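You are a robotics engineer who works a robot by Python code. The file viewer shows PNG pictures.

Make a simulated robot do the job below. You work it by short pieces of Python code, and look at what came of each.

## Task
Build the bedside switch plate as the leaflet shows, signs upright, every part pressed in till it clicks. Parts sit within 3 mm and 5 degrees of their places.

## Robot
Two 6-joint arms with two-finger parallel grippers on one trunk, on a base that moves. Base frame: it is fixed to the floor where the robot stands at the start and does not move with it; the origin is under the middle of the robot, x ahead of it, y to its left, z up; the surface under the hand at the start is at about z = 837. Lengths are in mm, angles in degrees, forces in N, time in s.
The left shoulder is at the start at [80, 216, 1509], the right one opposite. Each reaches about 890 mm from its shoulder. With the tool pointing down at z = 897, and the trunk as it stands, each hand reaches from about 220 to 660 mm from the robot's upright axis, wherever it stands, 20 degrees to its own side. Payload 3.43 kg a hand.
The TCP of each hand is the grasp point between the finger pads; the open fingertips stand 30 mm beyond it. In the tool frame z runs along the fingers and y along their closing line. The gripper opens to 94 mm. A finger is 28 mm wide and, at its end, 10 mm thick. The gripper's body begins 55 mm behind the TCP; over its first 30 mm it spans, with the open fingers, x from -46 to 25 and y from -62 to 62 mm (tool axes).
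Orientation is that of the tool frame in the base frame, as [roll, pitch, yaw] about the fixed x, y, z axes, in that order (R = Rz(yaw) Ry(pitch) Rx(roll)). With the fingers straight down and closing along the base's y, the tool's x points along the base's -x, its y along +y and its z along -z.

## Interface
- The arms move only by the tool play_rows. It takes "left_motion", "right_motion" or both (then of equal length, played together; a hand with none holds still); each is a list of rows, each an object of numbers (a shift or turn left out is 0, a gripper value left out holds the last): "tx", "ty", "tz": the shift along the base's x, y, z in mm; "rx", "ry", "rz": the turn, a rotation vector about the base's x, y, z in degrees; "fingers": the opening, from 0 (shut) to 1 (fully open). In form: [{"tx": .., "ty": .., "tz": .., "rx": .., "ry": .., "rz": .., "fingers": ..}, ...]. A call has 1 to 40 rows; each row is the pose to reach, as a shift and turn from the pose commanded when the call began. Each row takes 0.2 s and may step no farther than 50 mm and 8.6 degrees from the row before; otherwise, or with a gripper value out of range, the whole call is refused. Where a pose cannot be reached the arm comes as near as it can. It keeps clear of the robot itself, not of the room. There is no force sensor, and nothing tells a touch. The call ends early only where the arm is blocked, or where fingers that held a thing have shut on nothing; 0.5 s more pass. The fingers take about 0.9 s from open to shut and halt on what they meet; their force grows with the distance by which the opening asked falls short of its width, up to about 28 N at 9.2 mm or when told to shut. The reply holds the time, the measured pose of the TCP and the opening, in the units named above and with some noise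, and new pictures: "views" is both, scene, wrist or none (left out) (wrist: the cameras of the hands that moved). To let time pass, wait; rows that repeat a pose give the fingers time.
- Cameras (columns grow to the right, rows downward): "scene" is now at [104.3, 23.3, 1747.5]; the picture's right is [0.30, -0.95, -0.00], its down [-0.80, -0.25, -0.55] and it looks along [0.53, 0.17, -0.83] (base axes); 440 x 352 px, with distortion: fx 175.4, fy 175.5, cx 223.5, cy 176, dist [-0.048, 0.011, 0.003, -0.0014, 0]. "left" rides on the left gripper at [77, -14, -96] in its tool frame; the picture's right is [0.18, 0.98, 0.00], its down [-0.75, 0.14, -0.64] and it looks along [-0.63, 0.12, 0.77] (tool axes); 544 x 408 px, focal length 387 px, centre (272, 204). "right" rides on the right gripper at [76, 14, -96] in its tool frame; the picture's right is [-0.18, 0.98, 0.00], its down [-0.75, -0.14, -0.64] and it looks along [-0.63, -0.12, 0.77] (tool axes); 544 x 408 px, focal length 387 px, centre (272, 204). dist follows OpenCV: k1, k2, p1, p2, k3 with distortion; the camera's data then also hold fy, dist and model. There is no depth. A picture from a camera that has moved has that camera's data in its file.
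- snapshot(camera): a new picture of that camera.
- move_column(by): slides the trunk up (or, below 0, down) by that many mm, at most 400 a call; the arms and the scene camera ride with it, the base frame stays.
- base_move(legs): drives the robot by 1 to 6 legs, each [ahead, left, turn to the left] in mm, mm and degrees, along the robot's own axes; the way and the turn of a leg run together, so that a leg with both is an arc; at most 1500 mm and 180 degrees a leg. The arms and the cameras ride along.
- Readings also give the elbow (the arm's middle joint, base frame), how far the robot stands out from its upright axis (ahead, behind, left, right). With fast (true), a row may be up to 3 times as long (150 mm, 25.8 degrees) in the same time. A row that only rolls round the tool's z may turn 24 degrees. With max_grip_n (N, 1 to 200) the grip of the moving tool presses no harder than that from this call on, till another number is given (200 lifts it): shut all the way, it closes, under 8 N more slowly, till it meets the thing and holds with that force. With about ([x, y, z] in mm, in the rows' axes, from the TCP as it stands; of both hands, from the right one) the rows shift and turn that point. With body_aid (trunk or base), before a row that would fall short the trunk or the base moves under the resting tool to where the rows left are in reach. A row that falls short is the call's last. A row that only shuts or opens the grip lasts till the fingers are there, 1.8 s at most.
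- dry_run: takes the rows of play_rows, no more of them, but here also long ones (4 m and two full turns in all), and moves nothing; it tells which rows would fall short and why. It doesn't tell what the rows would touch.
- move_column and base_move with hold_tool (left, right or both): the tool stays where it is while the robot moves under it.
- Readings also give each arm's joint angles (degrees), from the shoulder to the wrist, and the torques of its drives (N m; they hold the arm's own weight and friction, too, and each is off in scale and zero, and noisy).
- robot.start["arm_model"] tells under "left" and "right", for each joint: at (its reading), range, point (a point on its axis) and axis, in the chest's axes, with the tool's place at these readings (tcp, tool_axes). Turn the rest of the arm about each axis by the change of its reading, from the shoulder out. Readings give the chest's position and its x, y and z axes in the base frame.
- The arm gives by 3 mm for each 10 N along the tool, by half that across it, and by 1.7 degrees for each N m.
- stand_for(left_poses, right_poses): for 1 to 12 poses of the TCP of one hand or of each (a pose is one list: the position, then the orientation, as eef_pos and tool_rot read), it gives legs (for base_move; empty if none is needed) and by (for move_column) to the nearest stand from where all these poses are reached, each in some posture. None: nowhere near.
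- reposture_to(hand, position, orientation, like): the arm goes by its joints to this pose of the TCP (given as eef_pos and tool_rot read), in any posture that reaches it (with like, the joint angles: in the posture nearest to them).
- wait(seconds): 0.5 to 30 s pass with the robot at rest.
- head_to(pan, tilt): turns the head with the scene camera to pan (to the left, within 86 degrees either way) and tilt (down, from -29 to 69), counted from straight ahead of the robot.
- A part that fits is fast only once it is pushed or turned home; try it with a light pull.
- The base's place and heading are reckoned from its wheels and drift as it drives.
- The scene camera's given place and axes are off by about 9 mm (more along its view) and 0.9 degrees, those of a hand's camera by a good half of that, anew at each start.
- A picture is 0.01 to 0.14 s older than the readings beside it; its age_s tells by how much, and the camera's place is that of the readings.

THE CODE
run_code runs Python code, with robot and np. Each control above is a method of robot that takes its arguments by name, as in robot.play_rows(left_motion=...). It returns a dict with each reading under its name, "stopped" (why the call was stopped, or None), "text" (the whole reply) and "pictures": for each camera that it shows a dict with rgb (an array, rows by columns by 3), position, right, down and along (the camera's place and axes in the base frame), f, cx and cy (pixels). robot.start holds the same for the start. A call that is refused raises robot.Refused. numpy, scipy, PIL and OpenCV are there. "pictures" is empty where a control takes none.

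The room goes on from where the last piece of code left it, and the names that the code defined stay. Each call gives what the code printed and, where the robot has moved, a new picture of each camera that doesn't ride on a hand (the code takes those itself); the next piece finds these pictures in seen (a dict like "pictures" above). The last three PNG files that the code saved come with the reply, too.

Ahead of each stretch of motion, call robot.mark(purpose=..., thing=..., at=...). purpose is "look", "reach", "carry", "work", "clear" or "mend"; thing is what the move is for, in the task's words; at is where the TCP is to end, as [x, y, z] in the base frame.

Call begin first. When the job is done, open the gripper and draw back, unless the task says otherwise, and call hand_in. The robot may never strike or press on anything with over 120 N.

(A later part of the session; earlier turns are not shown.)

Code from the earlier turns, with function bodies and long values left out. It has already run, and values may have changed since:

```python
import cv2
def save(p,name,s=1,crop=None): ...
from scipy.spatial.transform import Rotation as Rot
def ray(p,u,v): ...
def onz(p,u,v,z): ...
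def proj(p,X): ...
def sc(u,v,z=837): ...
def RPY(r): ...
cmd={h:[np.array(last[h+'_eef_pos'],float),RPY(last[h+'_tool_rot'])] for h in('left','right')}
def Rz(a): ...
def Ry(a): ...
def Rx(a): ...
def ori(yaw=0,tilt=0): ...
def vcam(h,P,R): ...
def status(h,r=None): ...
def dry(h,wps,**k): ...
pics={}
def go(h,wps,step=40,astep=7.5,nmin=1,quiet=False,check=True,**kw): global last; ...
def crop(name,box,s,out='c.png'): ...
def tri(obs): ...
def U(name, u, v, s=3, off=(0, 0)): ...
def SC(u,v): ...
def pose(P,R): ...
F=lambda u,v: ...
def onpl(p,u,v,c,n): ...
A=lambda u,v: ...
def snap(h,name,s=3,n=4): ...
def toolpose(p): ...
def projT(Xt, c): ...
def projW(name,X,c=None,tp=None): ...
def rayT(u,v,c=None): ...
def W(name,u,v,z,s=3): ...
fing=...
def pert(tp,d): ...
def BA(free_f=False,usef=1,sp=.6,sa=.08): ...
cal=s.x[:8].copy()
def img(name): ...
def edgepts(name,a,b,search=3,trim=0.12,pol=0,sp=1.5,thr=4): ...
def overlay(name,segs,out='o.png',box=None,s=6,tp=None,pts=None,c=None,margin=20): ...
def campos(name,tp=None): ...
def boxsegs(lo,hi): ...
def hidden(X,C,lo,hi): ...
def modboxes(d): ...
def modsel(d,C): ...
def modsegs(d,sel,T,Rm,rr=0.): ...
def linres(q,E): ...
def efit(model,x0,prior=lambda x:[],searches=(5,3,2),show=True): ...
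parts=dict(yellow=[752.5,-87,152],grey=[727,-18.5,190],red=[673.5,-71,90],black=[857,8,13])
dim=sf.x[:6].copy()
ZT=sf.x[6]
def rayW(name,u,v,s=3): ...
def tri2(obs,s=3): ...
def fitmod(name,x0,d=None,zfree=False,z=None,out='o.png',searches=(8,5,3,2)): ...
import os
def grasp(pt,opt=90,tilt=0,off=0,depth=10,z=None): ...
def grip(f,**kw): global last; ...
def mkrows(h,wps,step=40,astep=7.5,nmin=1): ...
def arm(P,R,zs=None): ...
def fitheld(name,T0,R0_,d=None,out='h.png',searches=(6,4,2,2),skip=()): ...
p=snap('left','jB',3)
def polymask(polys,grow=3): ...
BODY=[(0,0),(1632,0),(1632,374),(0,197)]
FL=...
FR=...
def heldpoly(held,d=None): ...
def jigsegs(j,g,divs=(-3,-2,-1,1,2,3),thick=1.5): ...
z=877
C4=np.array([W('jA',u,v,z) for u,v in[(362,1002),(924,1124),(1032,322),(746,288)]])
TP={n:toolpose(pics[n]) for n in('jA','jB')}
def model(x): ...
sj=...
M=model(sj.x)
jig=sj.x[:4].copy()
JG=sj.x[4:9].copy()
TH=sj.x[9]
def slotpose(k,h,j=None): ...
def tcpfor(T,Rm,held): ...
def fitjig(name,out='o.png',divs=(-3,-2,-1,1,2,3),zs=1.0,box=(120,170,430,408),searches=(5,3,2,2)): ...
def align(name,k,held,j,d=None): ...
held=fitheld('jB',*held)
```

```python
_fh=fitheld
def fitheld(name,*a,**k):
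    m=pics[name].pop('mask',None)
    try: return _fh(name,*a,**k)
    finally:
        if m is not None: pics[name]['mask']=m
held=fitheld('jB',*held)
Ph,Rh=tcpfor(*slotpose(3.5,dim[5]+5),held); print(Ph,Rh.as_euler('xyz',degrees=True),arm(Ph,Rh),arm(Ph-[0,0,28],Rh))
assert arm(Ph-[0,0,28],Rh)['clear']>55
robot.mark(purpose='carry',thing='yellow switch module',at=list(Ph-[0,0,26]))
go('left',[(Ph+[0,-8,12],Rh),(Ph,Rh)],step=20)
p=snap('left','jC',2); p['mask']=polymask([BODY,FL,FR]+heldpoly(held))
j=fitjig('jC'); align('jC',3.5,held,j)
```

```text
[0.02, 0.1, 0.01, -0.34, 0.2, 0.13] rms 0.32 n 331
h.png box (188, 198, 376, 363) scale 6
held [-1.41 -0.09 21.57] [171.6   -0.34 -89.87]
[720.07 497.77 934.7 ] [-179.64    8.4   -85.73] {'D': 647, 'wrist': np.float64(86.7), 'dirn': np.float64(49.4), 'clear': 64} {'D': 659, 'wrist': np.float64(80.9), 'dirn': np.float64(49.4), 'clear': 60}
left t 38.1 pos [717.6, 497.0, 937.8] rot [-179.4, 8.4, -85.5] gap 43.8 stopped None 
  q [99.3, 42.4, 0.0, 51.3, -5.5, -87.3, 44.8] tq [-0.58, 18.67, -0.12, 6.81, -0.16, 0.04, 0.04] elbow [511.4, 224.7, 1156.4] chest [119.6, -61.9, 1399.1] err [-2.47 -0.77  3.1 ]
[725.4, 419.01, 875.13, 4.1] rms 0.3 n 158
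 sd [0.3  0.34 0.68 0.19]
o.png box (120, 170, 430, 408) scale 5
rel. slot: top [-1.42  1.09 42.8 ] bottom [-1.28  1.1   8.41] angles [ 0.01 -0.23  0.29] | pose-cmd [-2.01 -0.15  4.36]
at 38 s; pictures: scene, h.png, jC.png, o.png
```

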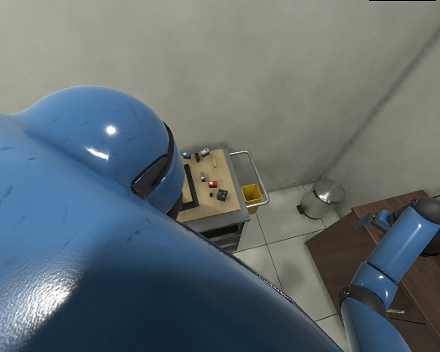

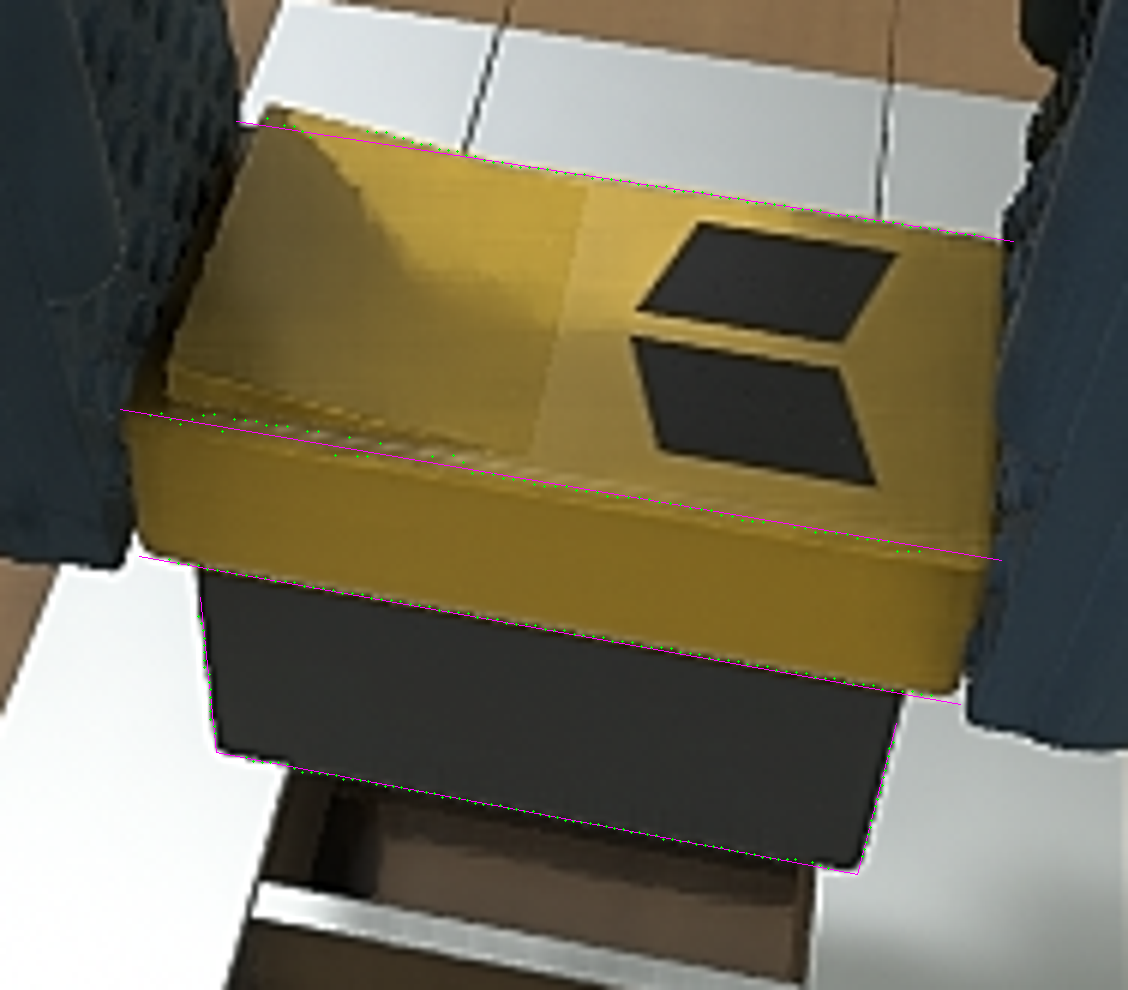

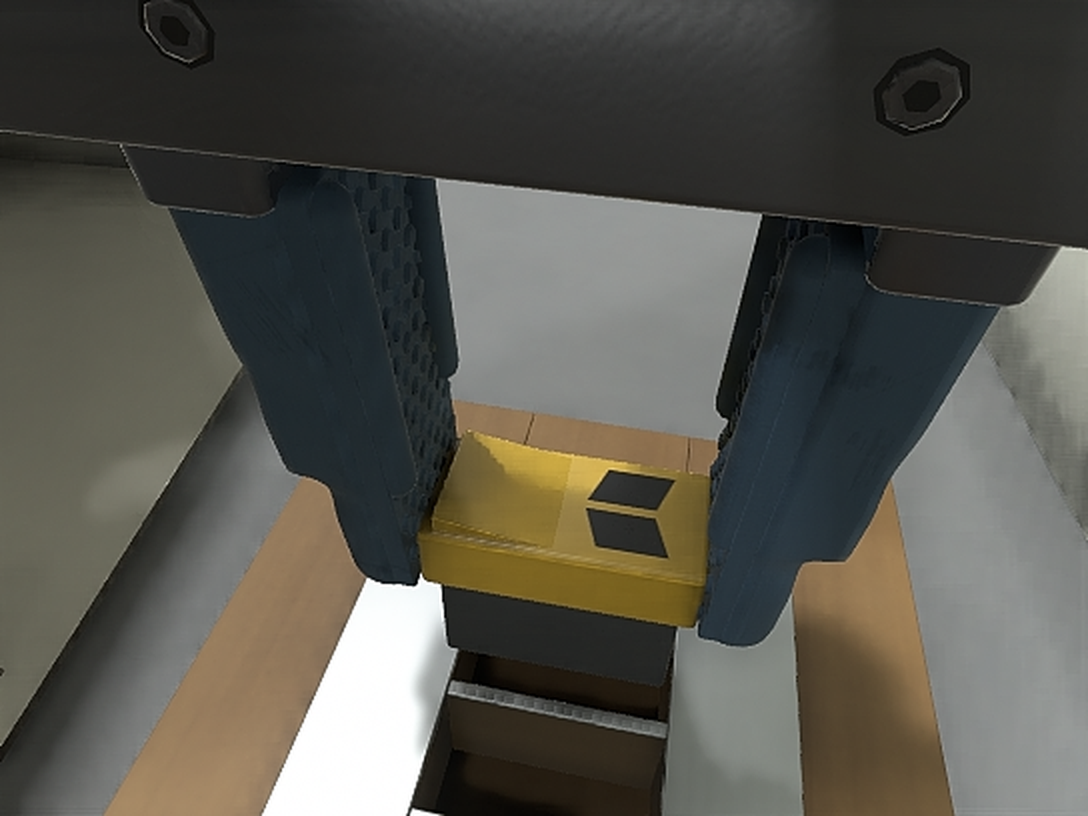

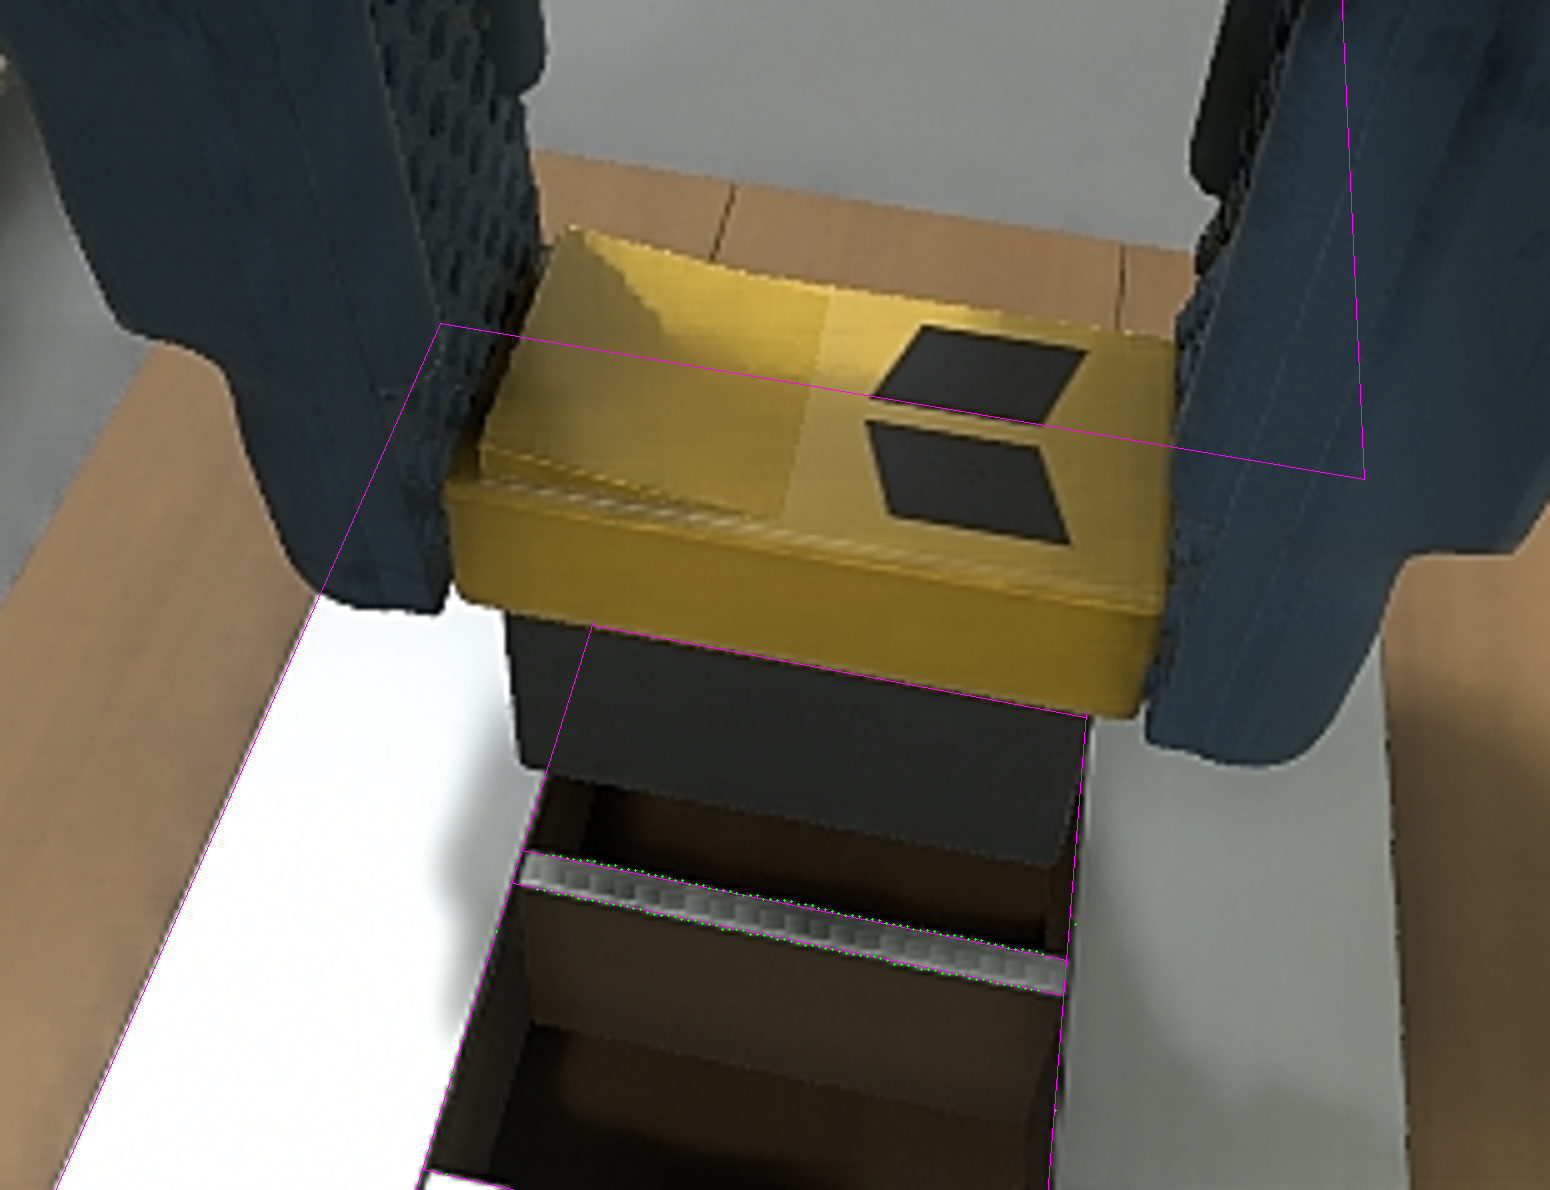

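```python
_js=jigsegs
def jigsegs(j,g,divs=(-3,-2,-1,1,2,3),thick=1.5):
    out=[]
    for a,b,pol in _js(j,g,divs,thick):
        n=max(1,int(round(np.linalg.norm(b-a)/36)))
        out+=[(a+(b-a)*i/n,a+(b-a)*(i+1)/n,pol) for i in range(n)]
    return out
TP={n:toolpose(pics[n]) for n in('jA','jB','jC')}
def model(x): return [(n,pert(TP[n],x[10+6*i:16+6*i]),cal,jigsegs(x[:4],x[4:9],thick=x[9])) for i,n in enumerate(TP)]
sj=efit(model,np.r_[jig,JG,TH,np.zeros(18)],lambda x:np.r_[(x[10:].reshape(-1,6)/[.6,.6,.6,.08,.08,.08]).ravel(),(x[9]-1.)/.5],searches=(4,2,2))
jig=sj.x[:4].copy(); JG=sj.x[4:9].copy(); TH=sj.x[9]
p=snap('left','jC2',1); os.remove('jC2.png'); p['mask']=pics['jC']['mask']
j=fitjig('jC'); align('jC',3.5,held,j)
j=fitjig('jC2'); top,bot,Rr=align('jC2',3.5,held,j)
```

```text
[726.06, 418.82, 876.2, 4.13, 87.17, 243.79, 41.13, 23.34, 2.58, 0.43, -0.37, 0.3, 0.48, -0.05, -0.0, -0.02, 0.16, -0.69, 0.77, 0.01, 0.0, 0.01, 0.22, 0.39, -1.25, -0.0, 0.03, 0.03] rms 0.2 n 1591
[725.78, 418.42, 877.46, 4.05] rms 0.23 n 391
 sd [0.14 0.06 0.11 0.11]
o.png box (120, 170, 430, 408) scale 5
rel. slot: top [-1.83  2.41 40.47] bottom [-1.69  2.41  6.08] angles [ 0.01 -0.23  0.34] | pose-cmd [-2.01 -0.15  4.36]
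[725.77, 418.43, 877.45, 4.05] rms 0.23 n 391
 sd [0.14 0.06 0.11 0.11]
o.png box (120, 170, 430, 408) scale 5
rel. slot: top [-1.83  2.4  40.48] bottom [-1.69  2.41  6.09] angles [ 0.01 -0.23  0.34] | pose-cmd [-2.01 -0.15  4.36]
at 38 s; pictures: o.png
```

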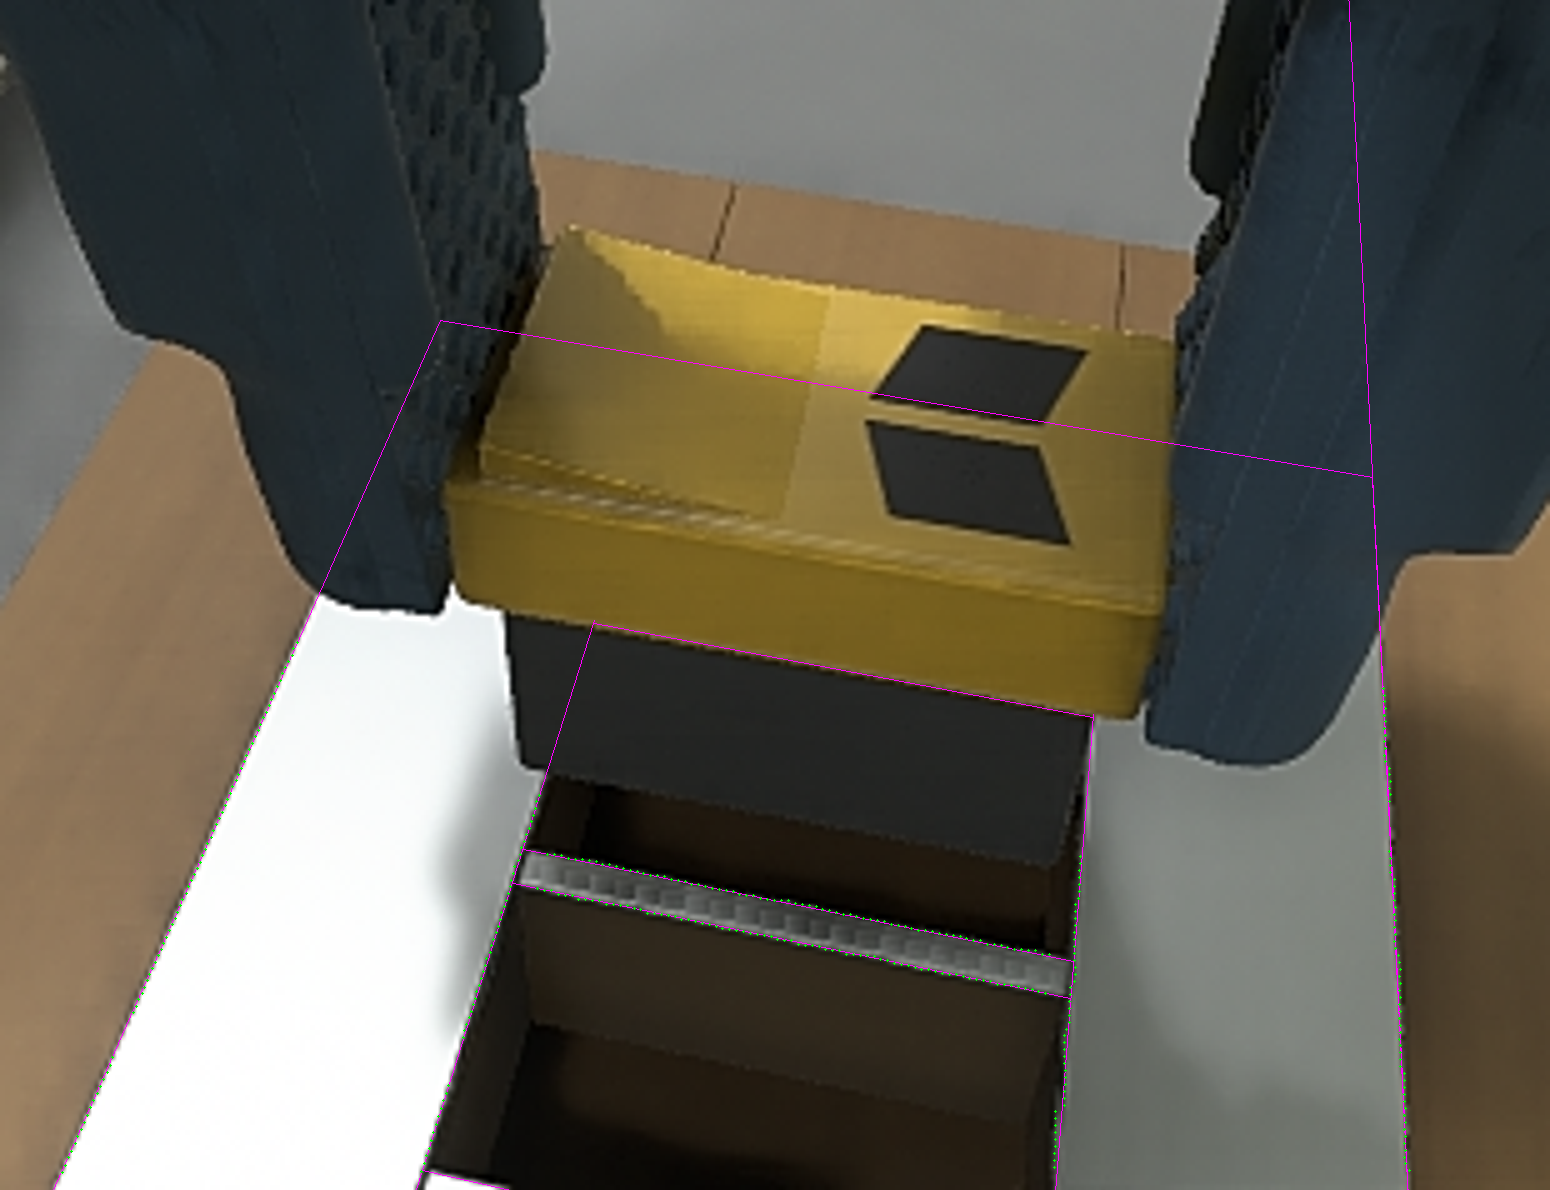

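```python
_tp=toolpose
def toolpose(p):
    P,Rt=_tp(p)
    if 'meas' in p:
        P=(P+p['meas'][0])/2; Rt=Rot.from_matrix([Rt,p['meas'][1].as_matrix()]).mean().as_matrix()
    return P,Rt
pics['pA']['meas']=(np.array([639.8,-49.0,1026.5]),RPY([-179.9,-0.1,172.2]))
inst=dict(y0=[752.57,-82.9,151.65],grey=parts['grey'],red=parts['red'],black=parts['black'],y1=[817.4,-123.9,151.4])
use=[('y0','pA'),('y0','pB'),('y0','pC'),('grey','pA'),('grey','pB'),('red','pA'),('red','pB'),('red','pC'),('red','pD'),('black','pA'),('black','pB'),('y1','yH2'),('y1','yG')]
names=['pA','pB','pC','pD','yH2','yG','jA','jB','jC2']; TP={n:toolpose(pics[n]) for n in names}; ik=list(inst)
sels={(k,n):modsel(dim,Rz(inst[k][2]).inv().apply(campos(n)-np.r_[inst[k][:2],883])) for k,n in use}
def unpack(x): return dict(c=x[:8],d=x[8:14],zt=x[14],rr=x[15],inst=x[16:31].reshape(-1,3),jig=x[31:35],jg=x[35:40],th=x[40],f=x[41:44],D=x[44:].reshape(-1,6))
def model(x):
    u=unpack(x); tp={n:pert(TP[n],d) for n,d in zip(names,u['D'])}; out=[]
    for k,n in use:
        q=u['inst'][ik.index(k)]; out.append((n,tp[n],u['c'],modsegs(u['d'],sels[k,n],np.r_[q[:2],u['zt']],Rz(q[2]).as_matrix(),u['rr'])))
    sg=jigsegs(u['jig'],u['jg'],thick=u['th'])
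    return out+[(n,tp[n],u['c'],sg) for n in('jA','jB','jC2')]
def prior(x):
    u=unpack(x);c=u['c'];f=u['f'];r=[]
    for uu,v,yy,sx in fing: r+=list(.5*(projT([sx*f[0],yy+np.sign(yy)*f[2],f[1]],c)[0]-np.array([uu,v])/3))
    return np.r_[r,(c[6]-387.1)/3,c[7]/.02,(f[0]-14)/2,(f[1]-30)/.5,f[2],(u['D']/[.45,.45,.45,.06,.06,.06]).ravel(),(u['rr']-.25)/.1,(u['th']-1)/.5]
import time; t=time.time()
sg_=efit(model,np.r_[cal,dim,ZT,.25,np.ravel([inst[k] for k in ik]),jig,JG,TH,13.4,30,.4,np.zeros(6*len(names))],prior,searches=(4,2),show=False)
u=unpack(sg_.x); usd=unpack(sg_.sd)
for k in u: print(k,u[k].round(3).tolist() if k=='c' else u[k],usd[k] if k!='D' else '')
print(time.time()-t,np.sqrt((sg_.fun**2).mean()))
```

```text
c [-9.949, 4.744, 11.251, -0.016, 0.436, -0.003, 386.71, -0.001] [0.65 0.38 1.18 0.07 0.12 0.13 1.04 0.  ]
d [45.07 22.23 13.31 39.41 19.15 34.62] [0.27 0.22 0.22 0.18 0.15 0.22]
zt 883.5411831099034 0.9492751493913727
rr 0.25003435281855824 0.09999999893813213
inst [[ 752.21  -82.91  151.71]
 [ 723.41  -17.38  190.19]
 [ 673.53  -68.15   90.37]
 [ 857.66   12.55   12.91]
 [ 818.18 -123.12  151.57]] [[0.33 0.41 0.26]
 [0.37 0.48 0.26]
 [0.34 0.36 0.22]
 [0.69 0.79 0.29]
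 [0.44 0.6  0.2 ]]
jig [726.07 417.39 876.75   4.11] [0.37 0.83 1.28 0.16]
jg [ 87.12 243.53  41.11  23.32   2.56] [0.33 0.79 0.17 0.08 0.11]
th 0.4574381843769969 0.15646081298069325
f [13.53 30.01  0.78] [0.28 0.5  0.41]
D [[-0.24 -0.15 -0.48  0.01  0.05  0.04]
 [ 0.27  0.15  0.07 -0.   -0.01  0.01]
 [-0.45 -0.27  0.25 -0.01  0.03 -0.03]
 [ 0.42  0.27 -0.39  0.01  0.01 -0.02]
 [ 0.05  0.04  0.25  0.01  0.02  0.01]
 [-0.05 -0.04  0.29 -0.02 -0.   -0.01]
 [-0.05  0.22  0.73 -0.01  0.   -0.02]
 [-0.28 -0.27  0.32  0.01  0.01  0.01]
 [ 0.33  0.05 -1.04 -0.    0.01  0.02]] 
25.242483377456665 0.28359183579585745
at 38 s; pictures: none, as the robot has not moved
```

```python
cal=u['c'].copy(); dim=u['d'].copy(); ZT=u['zt']; jig=u['jig'].copy(); JG=u['jg'].copy(); TH=u['th']
for k in('grey','red','black'): parts[k]=u['inst'][ik.index(k)].copy()
held=fitheld('jB',*held)
j=fitjig('jC2'); top,bot,Rr=align('jC2',3.5,held,j)
def nudge(bot,Rr,h_to,gain=1.,rot=True,nmin=2):
    P,R_=cmd['left']; d=Rz(jig[3]).apply([-bot[0]*gain,-bot[1]*gain,h_to-bot[2]])
    if rot: R_=Rz(-Rot.from_matrix(Rr).as_euler('xyz',degrees=True)[2])*R_
    go('left',[(P+d,R_)],step=6,nmin=nmin)
nudge(bot,Rr,2.0)
p=snap('left','jD',2); p['mask']=pics['jC']['mask']
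j=fitjig('jD'); top,bot,Rr=align('jD',3.5,held,j); os.remove('h.png')
```

```text
[0.76, -0.12, -1.15, -0.17, -0.37, -0.12] rms 0.32 n 328
h.png box (188, 198, 377, 363) scale 6
held [-0.65 -0.21 20.42] [171.96  -0.51 -89.99]
[725.66, 417.33, 877.82, 4.03] rms 0.23 n 393
 sd [0.07 0.04 0.06 0.07]
o.png box (120, 170, 430, 408) scale 5
rel. slot: top [-1.79  2.35 40.51] bottom [-1.74  2.57  5.89] angles [ 0.37 -0.08  0.48] | pose-cmd [-2.24 -0.46  3.73]
left t 38.9 pos [720.7, 492.9, 930.6] rot [-179.5, 8.5, -86.0] gap 43.8 stopped None 
  q [98.9, 42.3, 0.0, 50.8, -5.5, -86.7, 44.6] tq [0.28, 18.82, -0.1, 6.79, -0.09, 0.19, -0.01] elbow [511.7, 224.5, 1153.7] chest [119.7, -62.0, 1399.0] err [-1.29 -2.43 -0.21]
[725.17, 417.07, 875.4, 4.02] rms 0.24 n 395
 sd [0.12 0.05 0.1  0.11]
o.png box (120, 170, 430, 408) scale 5
rel. slot: top [ 0.37 -1.31 36.18] bottom [ 0.37 -1.05  1.56] angles [0.45 0.01 0.02] | pose-cmd [-2.21 -1.81  0.88]
at 39 s; pictures: scene, jD.png, o.png
```

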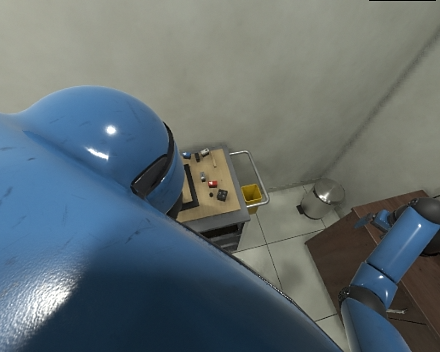

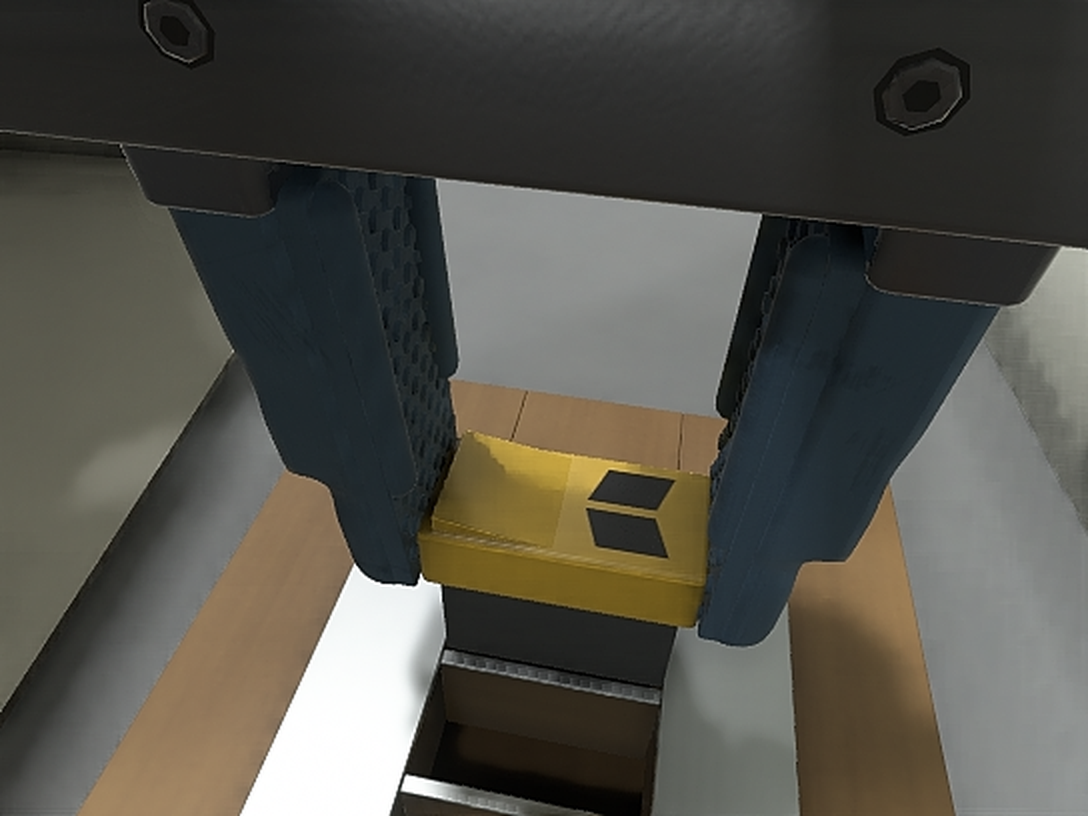

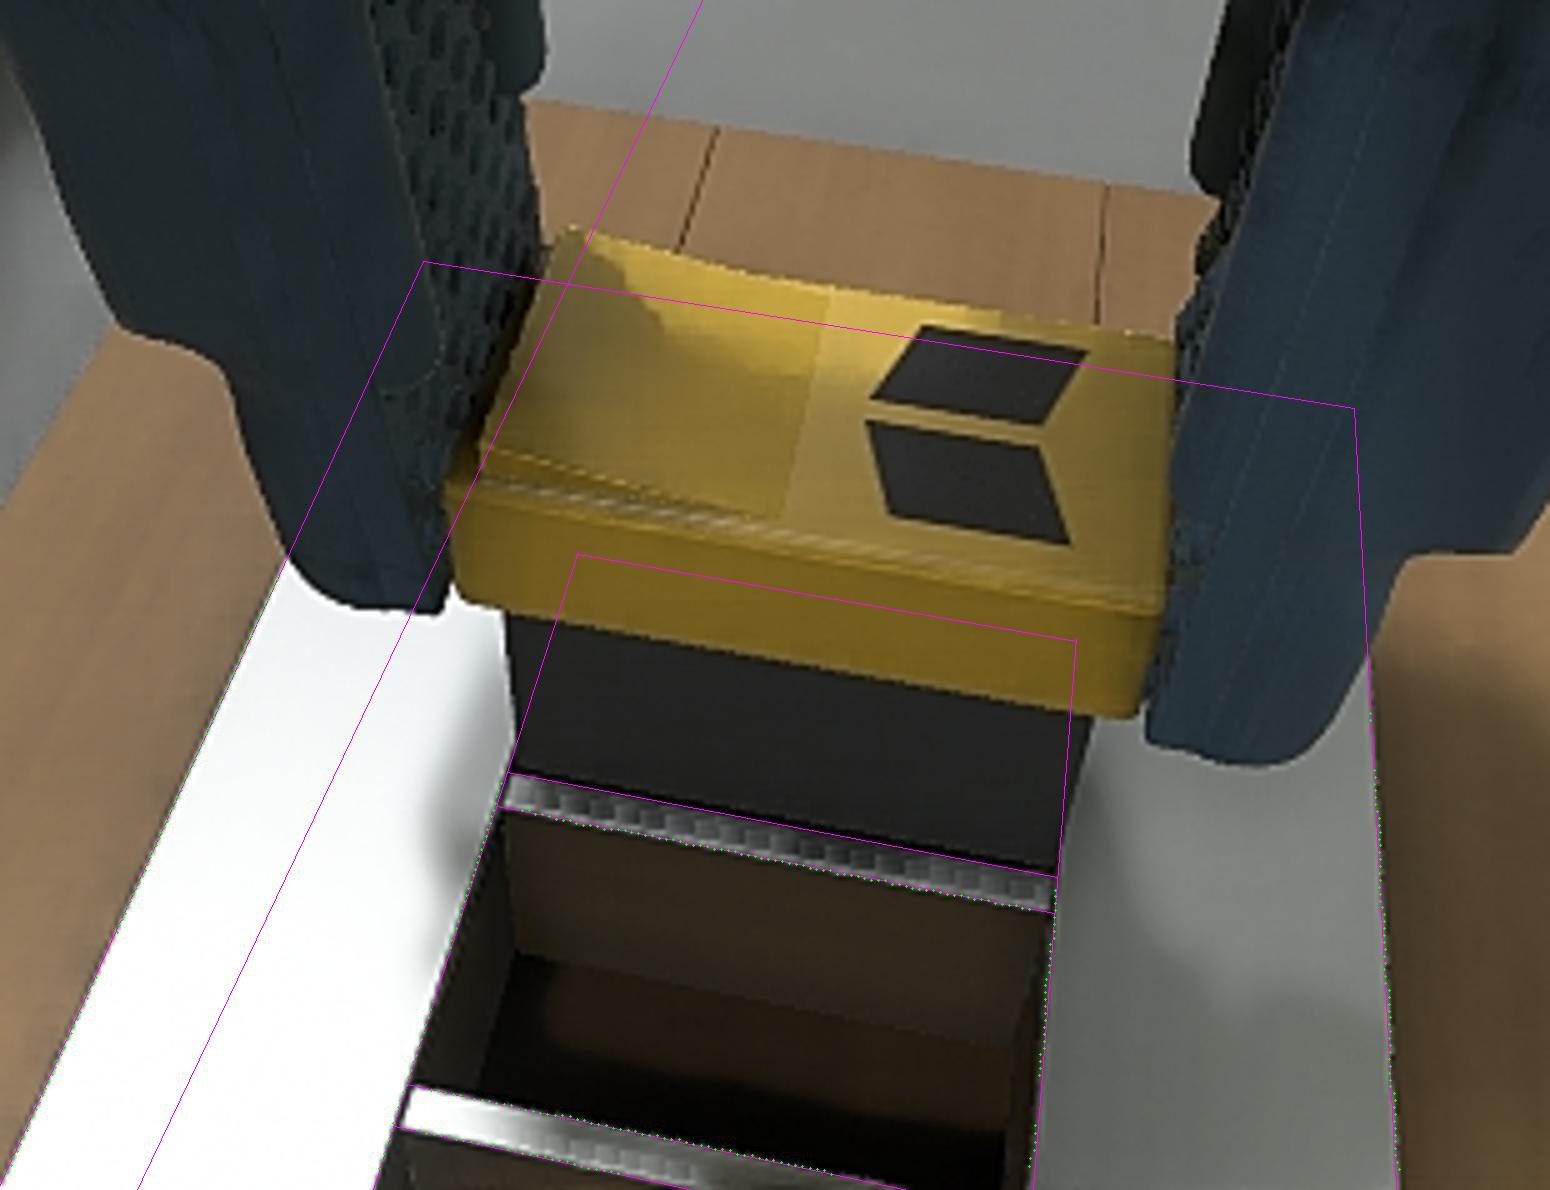

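```python
def enter(bot,depth=6,gain=1.):
    P,R_=cmd['left']; d=Rz(jig[3]).apply([-bot[0]*gain,-bot[1]*gain,0])
    go('left',[(P+d-[0,0,.3*max(bot[2],0)],R_),(P+d-[0,0,bot[2]+depth],R_)],step=3)
def look(name,k,d=None,divs=None,refit=True,extra=(),s=2):
    global held
    p=snap('left',name,s)
    if refit: held=fitheld(name,*held,d=d,searches=(3,2)); os.remove('h.png')
    p['mask']=polymask([BODY,FL,FR]+heldpoly(held,d)+list(extra),2)
    j=fitjig(name,divs=divs or [q for q in(-3,-2,-1,1,2,3) if q<k],zs=2); return align(name,k,held,j,d)
enter(bot)
top,bot,Rr=look('jE',3.5,refit=False)
```

```text
left t 40.0 pos [720.5, 494.9, 924.8] rot [-179.5, 8.5, -86.0] gap 43.8 stopped None 
  q [99.0, 42.7, 0.0, 48.6, -5.5, -84.9, 44.8] tq [-0.29, 19.63, -0.09, 6.8, -0.08, 0.18, 0.04] elbow [513.0, 226.4, 1159.0] chest [119.6, -61.8, 1399.0] err [-1.05 -1.45  1.56]
[725.78, 417.56, 876.24, 4.03] rms 0.23 n 379
 sd [0.11 0.04 0.09 0.1 ]
o.png box (120, 170, 430, 408) scale 5
rel. slot: top [ 0.4   0.01 28.36] bottom [ 0.37  0.28 -6.26] angles [ 0.45  0.05 -0.02] | pose-cmd [-1.23 -1.01  1.46]
at 40 s; pictures: scene, jE.png, o.png
```

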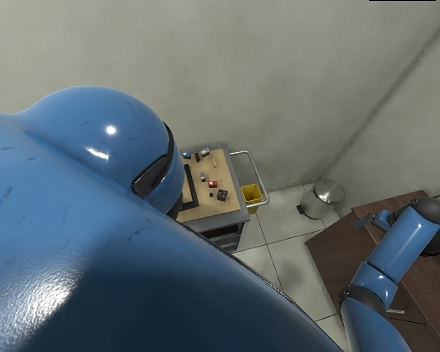

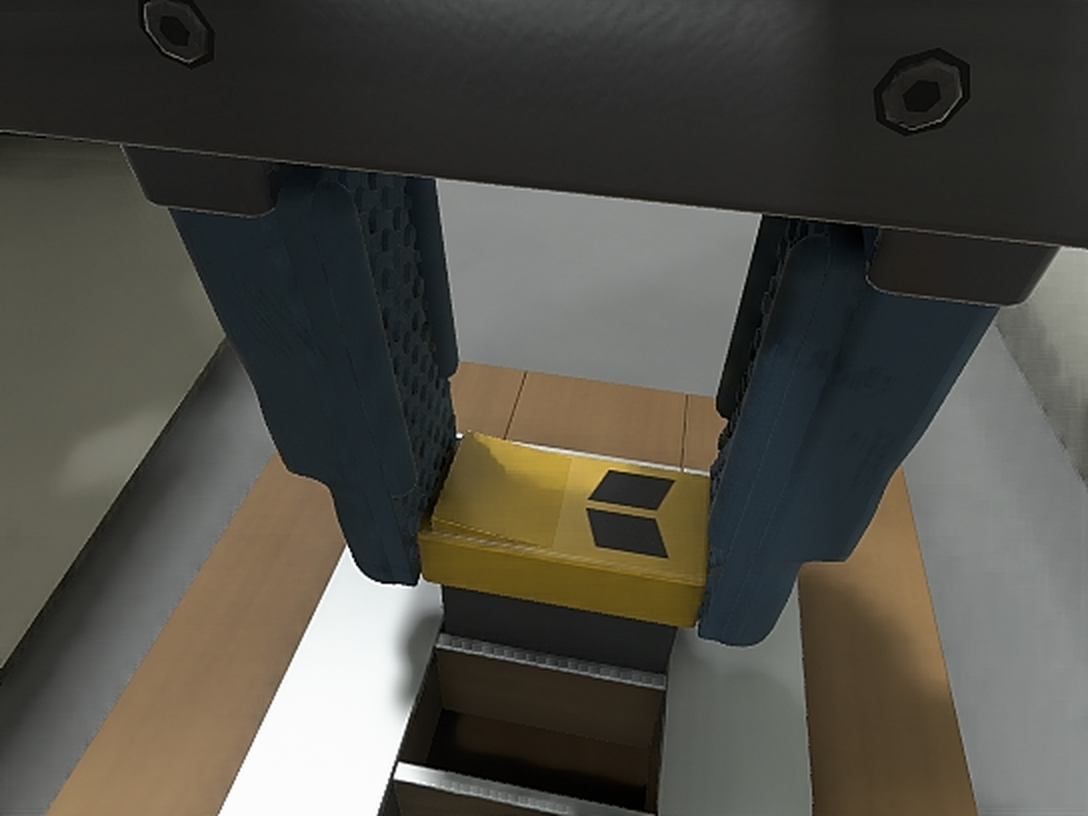

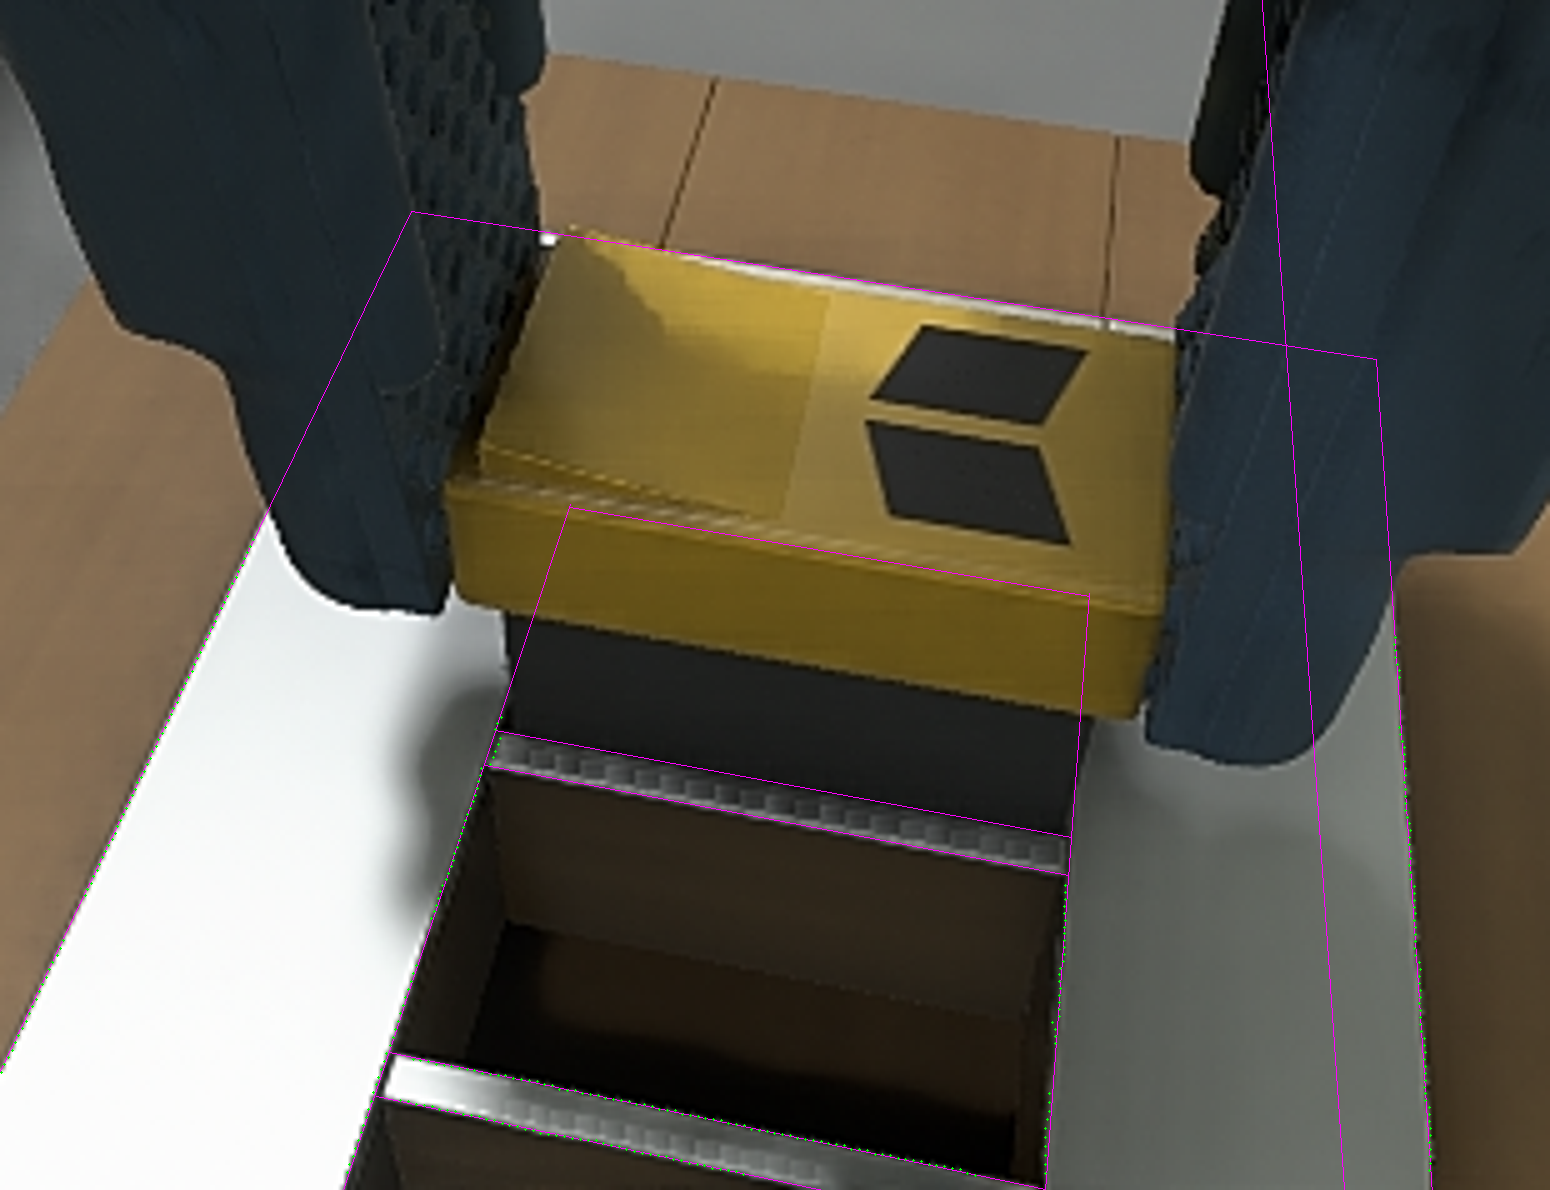

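```python
P,R_=cmd['left']; Pseat=P+[-.3,0,-(top[2]-dim[2])]
robot.mark(purpose='work',thing='yellow switch module',at=list(Pseat))
go('left',[(Pseat-[0,0,5],R_)],step=4)
top,bot,Rr=look('jF',3.5,refit=False)
```

```text
left t 41.6 pos [720.2, 494.0, 908.2] rot [-179.5, 8.4, -86.0] gap 43.8 stopped None 
  q [99.0, 43.8, 0.0, 43.4, -5.5, -81.0, 45.1] tq [0.47, 15.61, 0.02, 4.31, -0.05, 1.11, 0.01] elbow [517.3, 225.8, 1165.4] chest [117.2, -64.3, 1398.3] err [-1.05 -2.35  5.01]
[725.56, 417.76, 876.22, 4.07] rms 0.27 n 541
 sd [0.08 0.04 0.06 0.07]
o.png box (120, 170, 430, 408) scale 5
rel. slot: top [ 0.04  0.28 12.49] bottom [  0.04   0.47 -22.13] angles [ 0.32  0.01 -0.04] | pose-cmd [-1.59 -0.52  5.62]
at 42 s; pictures: scene, jF.png, o.png
```

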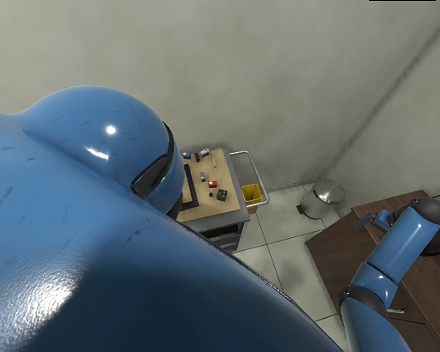

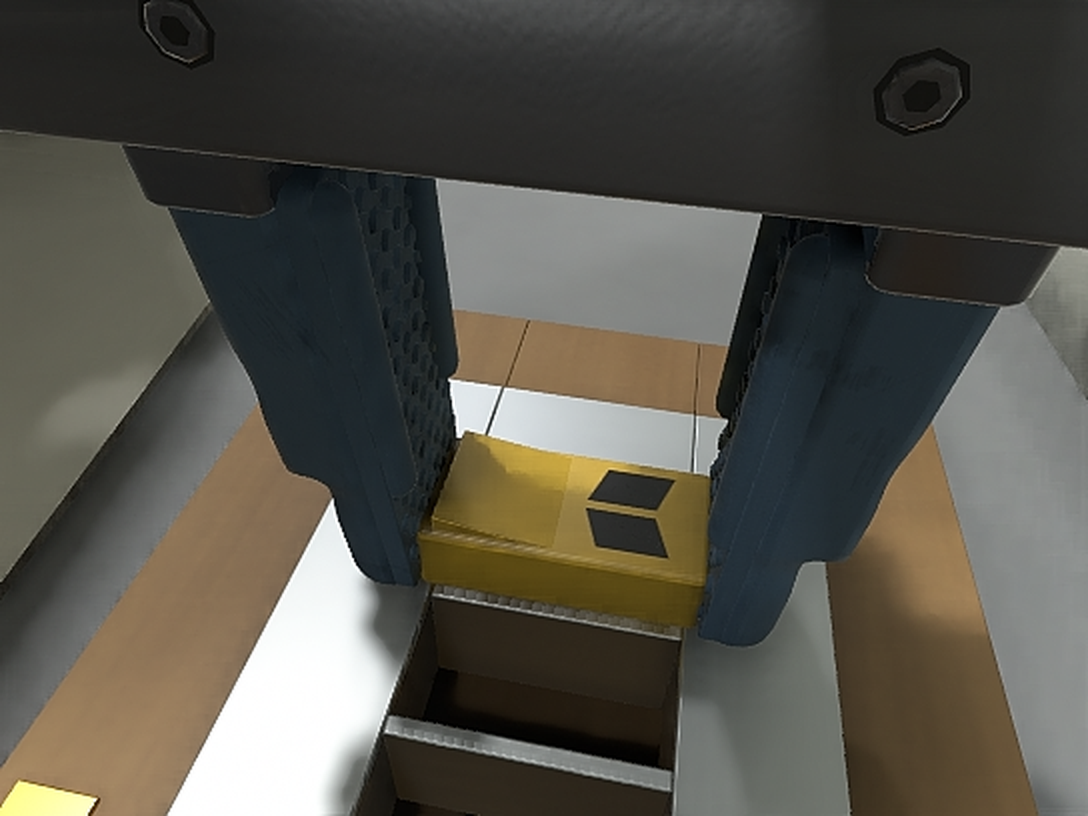

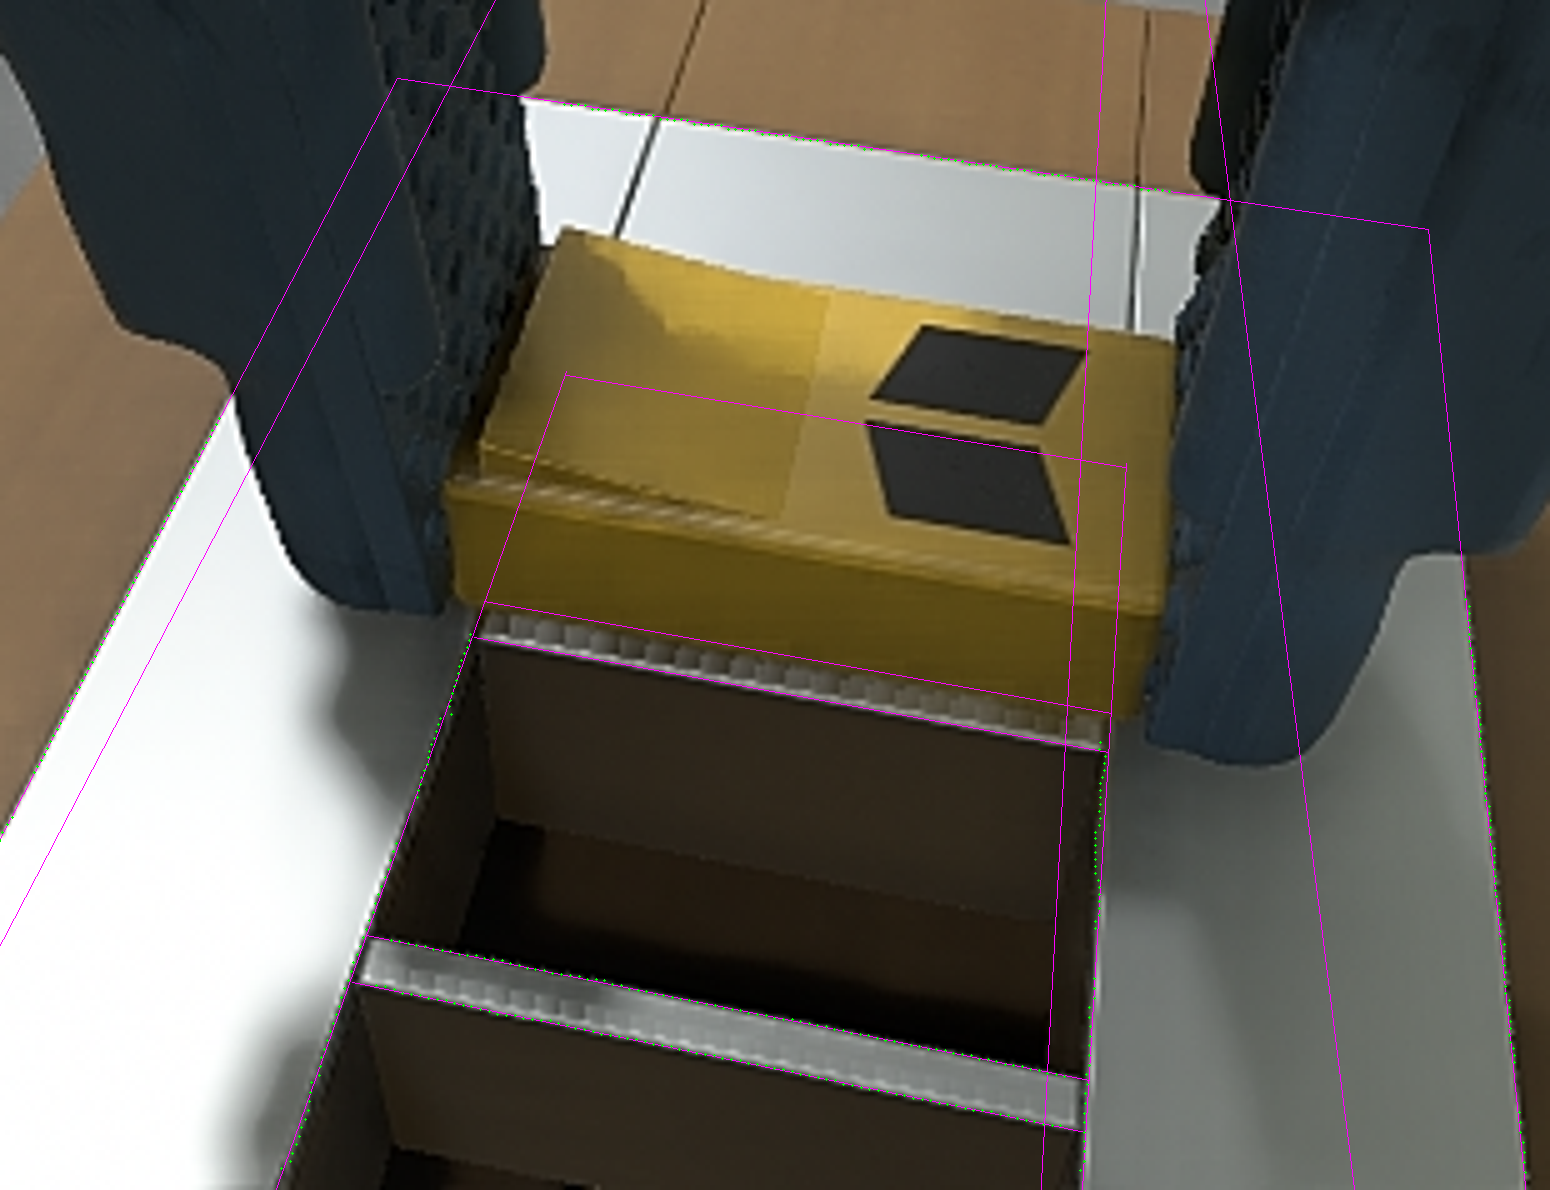

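```python
Pseat=Pseat-[0,0,.8]
go('left',[(Pseat-[0,0,8.5],R_)],step=3)
top,bot,Rr=look('jG',3.5,refit=False)
go('left',[(Pseat+[0,0,3],R_)],step=4)
top,bot,Rr=look('jH',3.5,refit=False)
for n in('jE','jF','jG','jH'): print(n,cv2.phaseCorrelate(img('jD')[232:284,290:342].mean(-1),img(n)[232:284,290:342].mean(-1)))
os.remove('jG.png')
```

```text
left t 42.2 pos [720.2, 493.9, 908.2] rot [-179.5, 8.5, -86.0] gap 43.8 stopped None 
  q [99.0, 44.2, 0.0, 42.3, -5.6, -80.4, 45.2] tq [0.33, 12.78, 0.08, 2.62, -0.18, 0.99, 0.08] elbow [517.7, 228.3, 1164.3] chest [117.2, -65.9, 1398.5] err [-1.05 -2.45  9.31]
[725.58, 417.77, 876.28, 4.06] rms 0.26 n 541
 sd [0.08 0.03 0.06 0.07]
o.png box (120, 170, 430, 408) scale 5
rel. slot: top [ 0.03  0.26 12.44] bottom [  0.03   0.5  -22.18] angles [ 0.41 -0.01 -0.03] | pose-cmd [-1.57 -0.57  9.93]
left t 43.1 pos [720.3, 494.2, 908.2] rot [-179.6, 8.2, -86.1] gap 43.8 stopped None 
  q [99.1, 43.4, 0.0, 44.5, -5.4, -81.8, 45.0] tq [0.4, 23.53, -0.06, 8.35, -0.6, 0.6, 0.04] elbow [516.3, 224.1, 1160.6] chest [121.6, -61.5, 1397.3] err [-0.95 -2.15 -2.19]
[725.29, 416.61, 876.26, 4.01] rms 0.27 n 542
 sd [0.08 0.02 0.03 0.07]
o.png box (120, 170, 430, 408) scale 5
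rel. slot: top [ 0.08  0.38 12.43] bottom [  0.01   0.45 -22.19] angles [ 0.11  0.13 -0.04] | pose-cmd [-1.72 -1.49 -1.58]
jE ((-0.03815353380690212, 0.034203224234172325), 0.9357904070524842)
jF ((0.03266731894986563, -0.046928647633926346), 0.8237819545606808)
jG ((0.027191711017842124, -0.05391227537684529), 0.8218654438100518)
jH ((0.040226662471024355, -0.07120812620377492), 0.8288814704653612)
at 43 s; pictures: scene, jH.png, o.png
```

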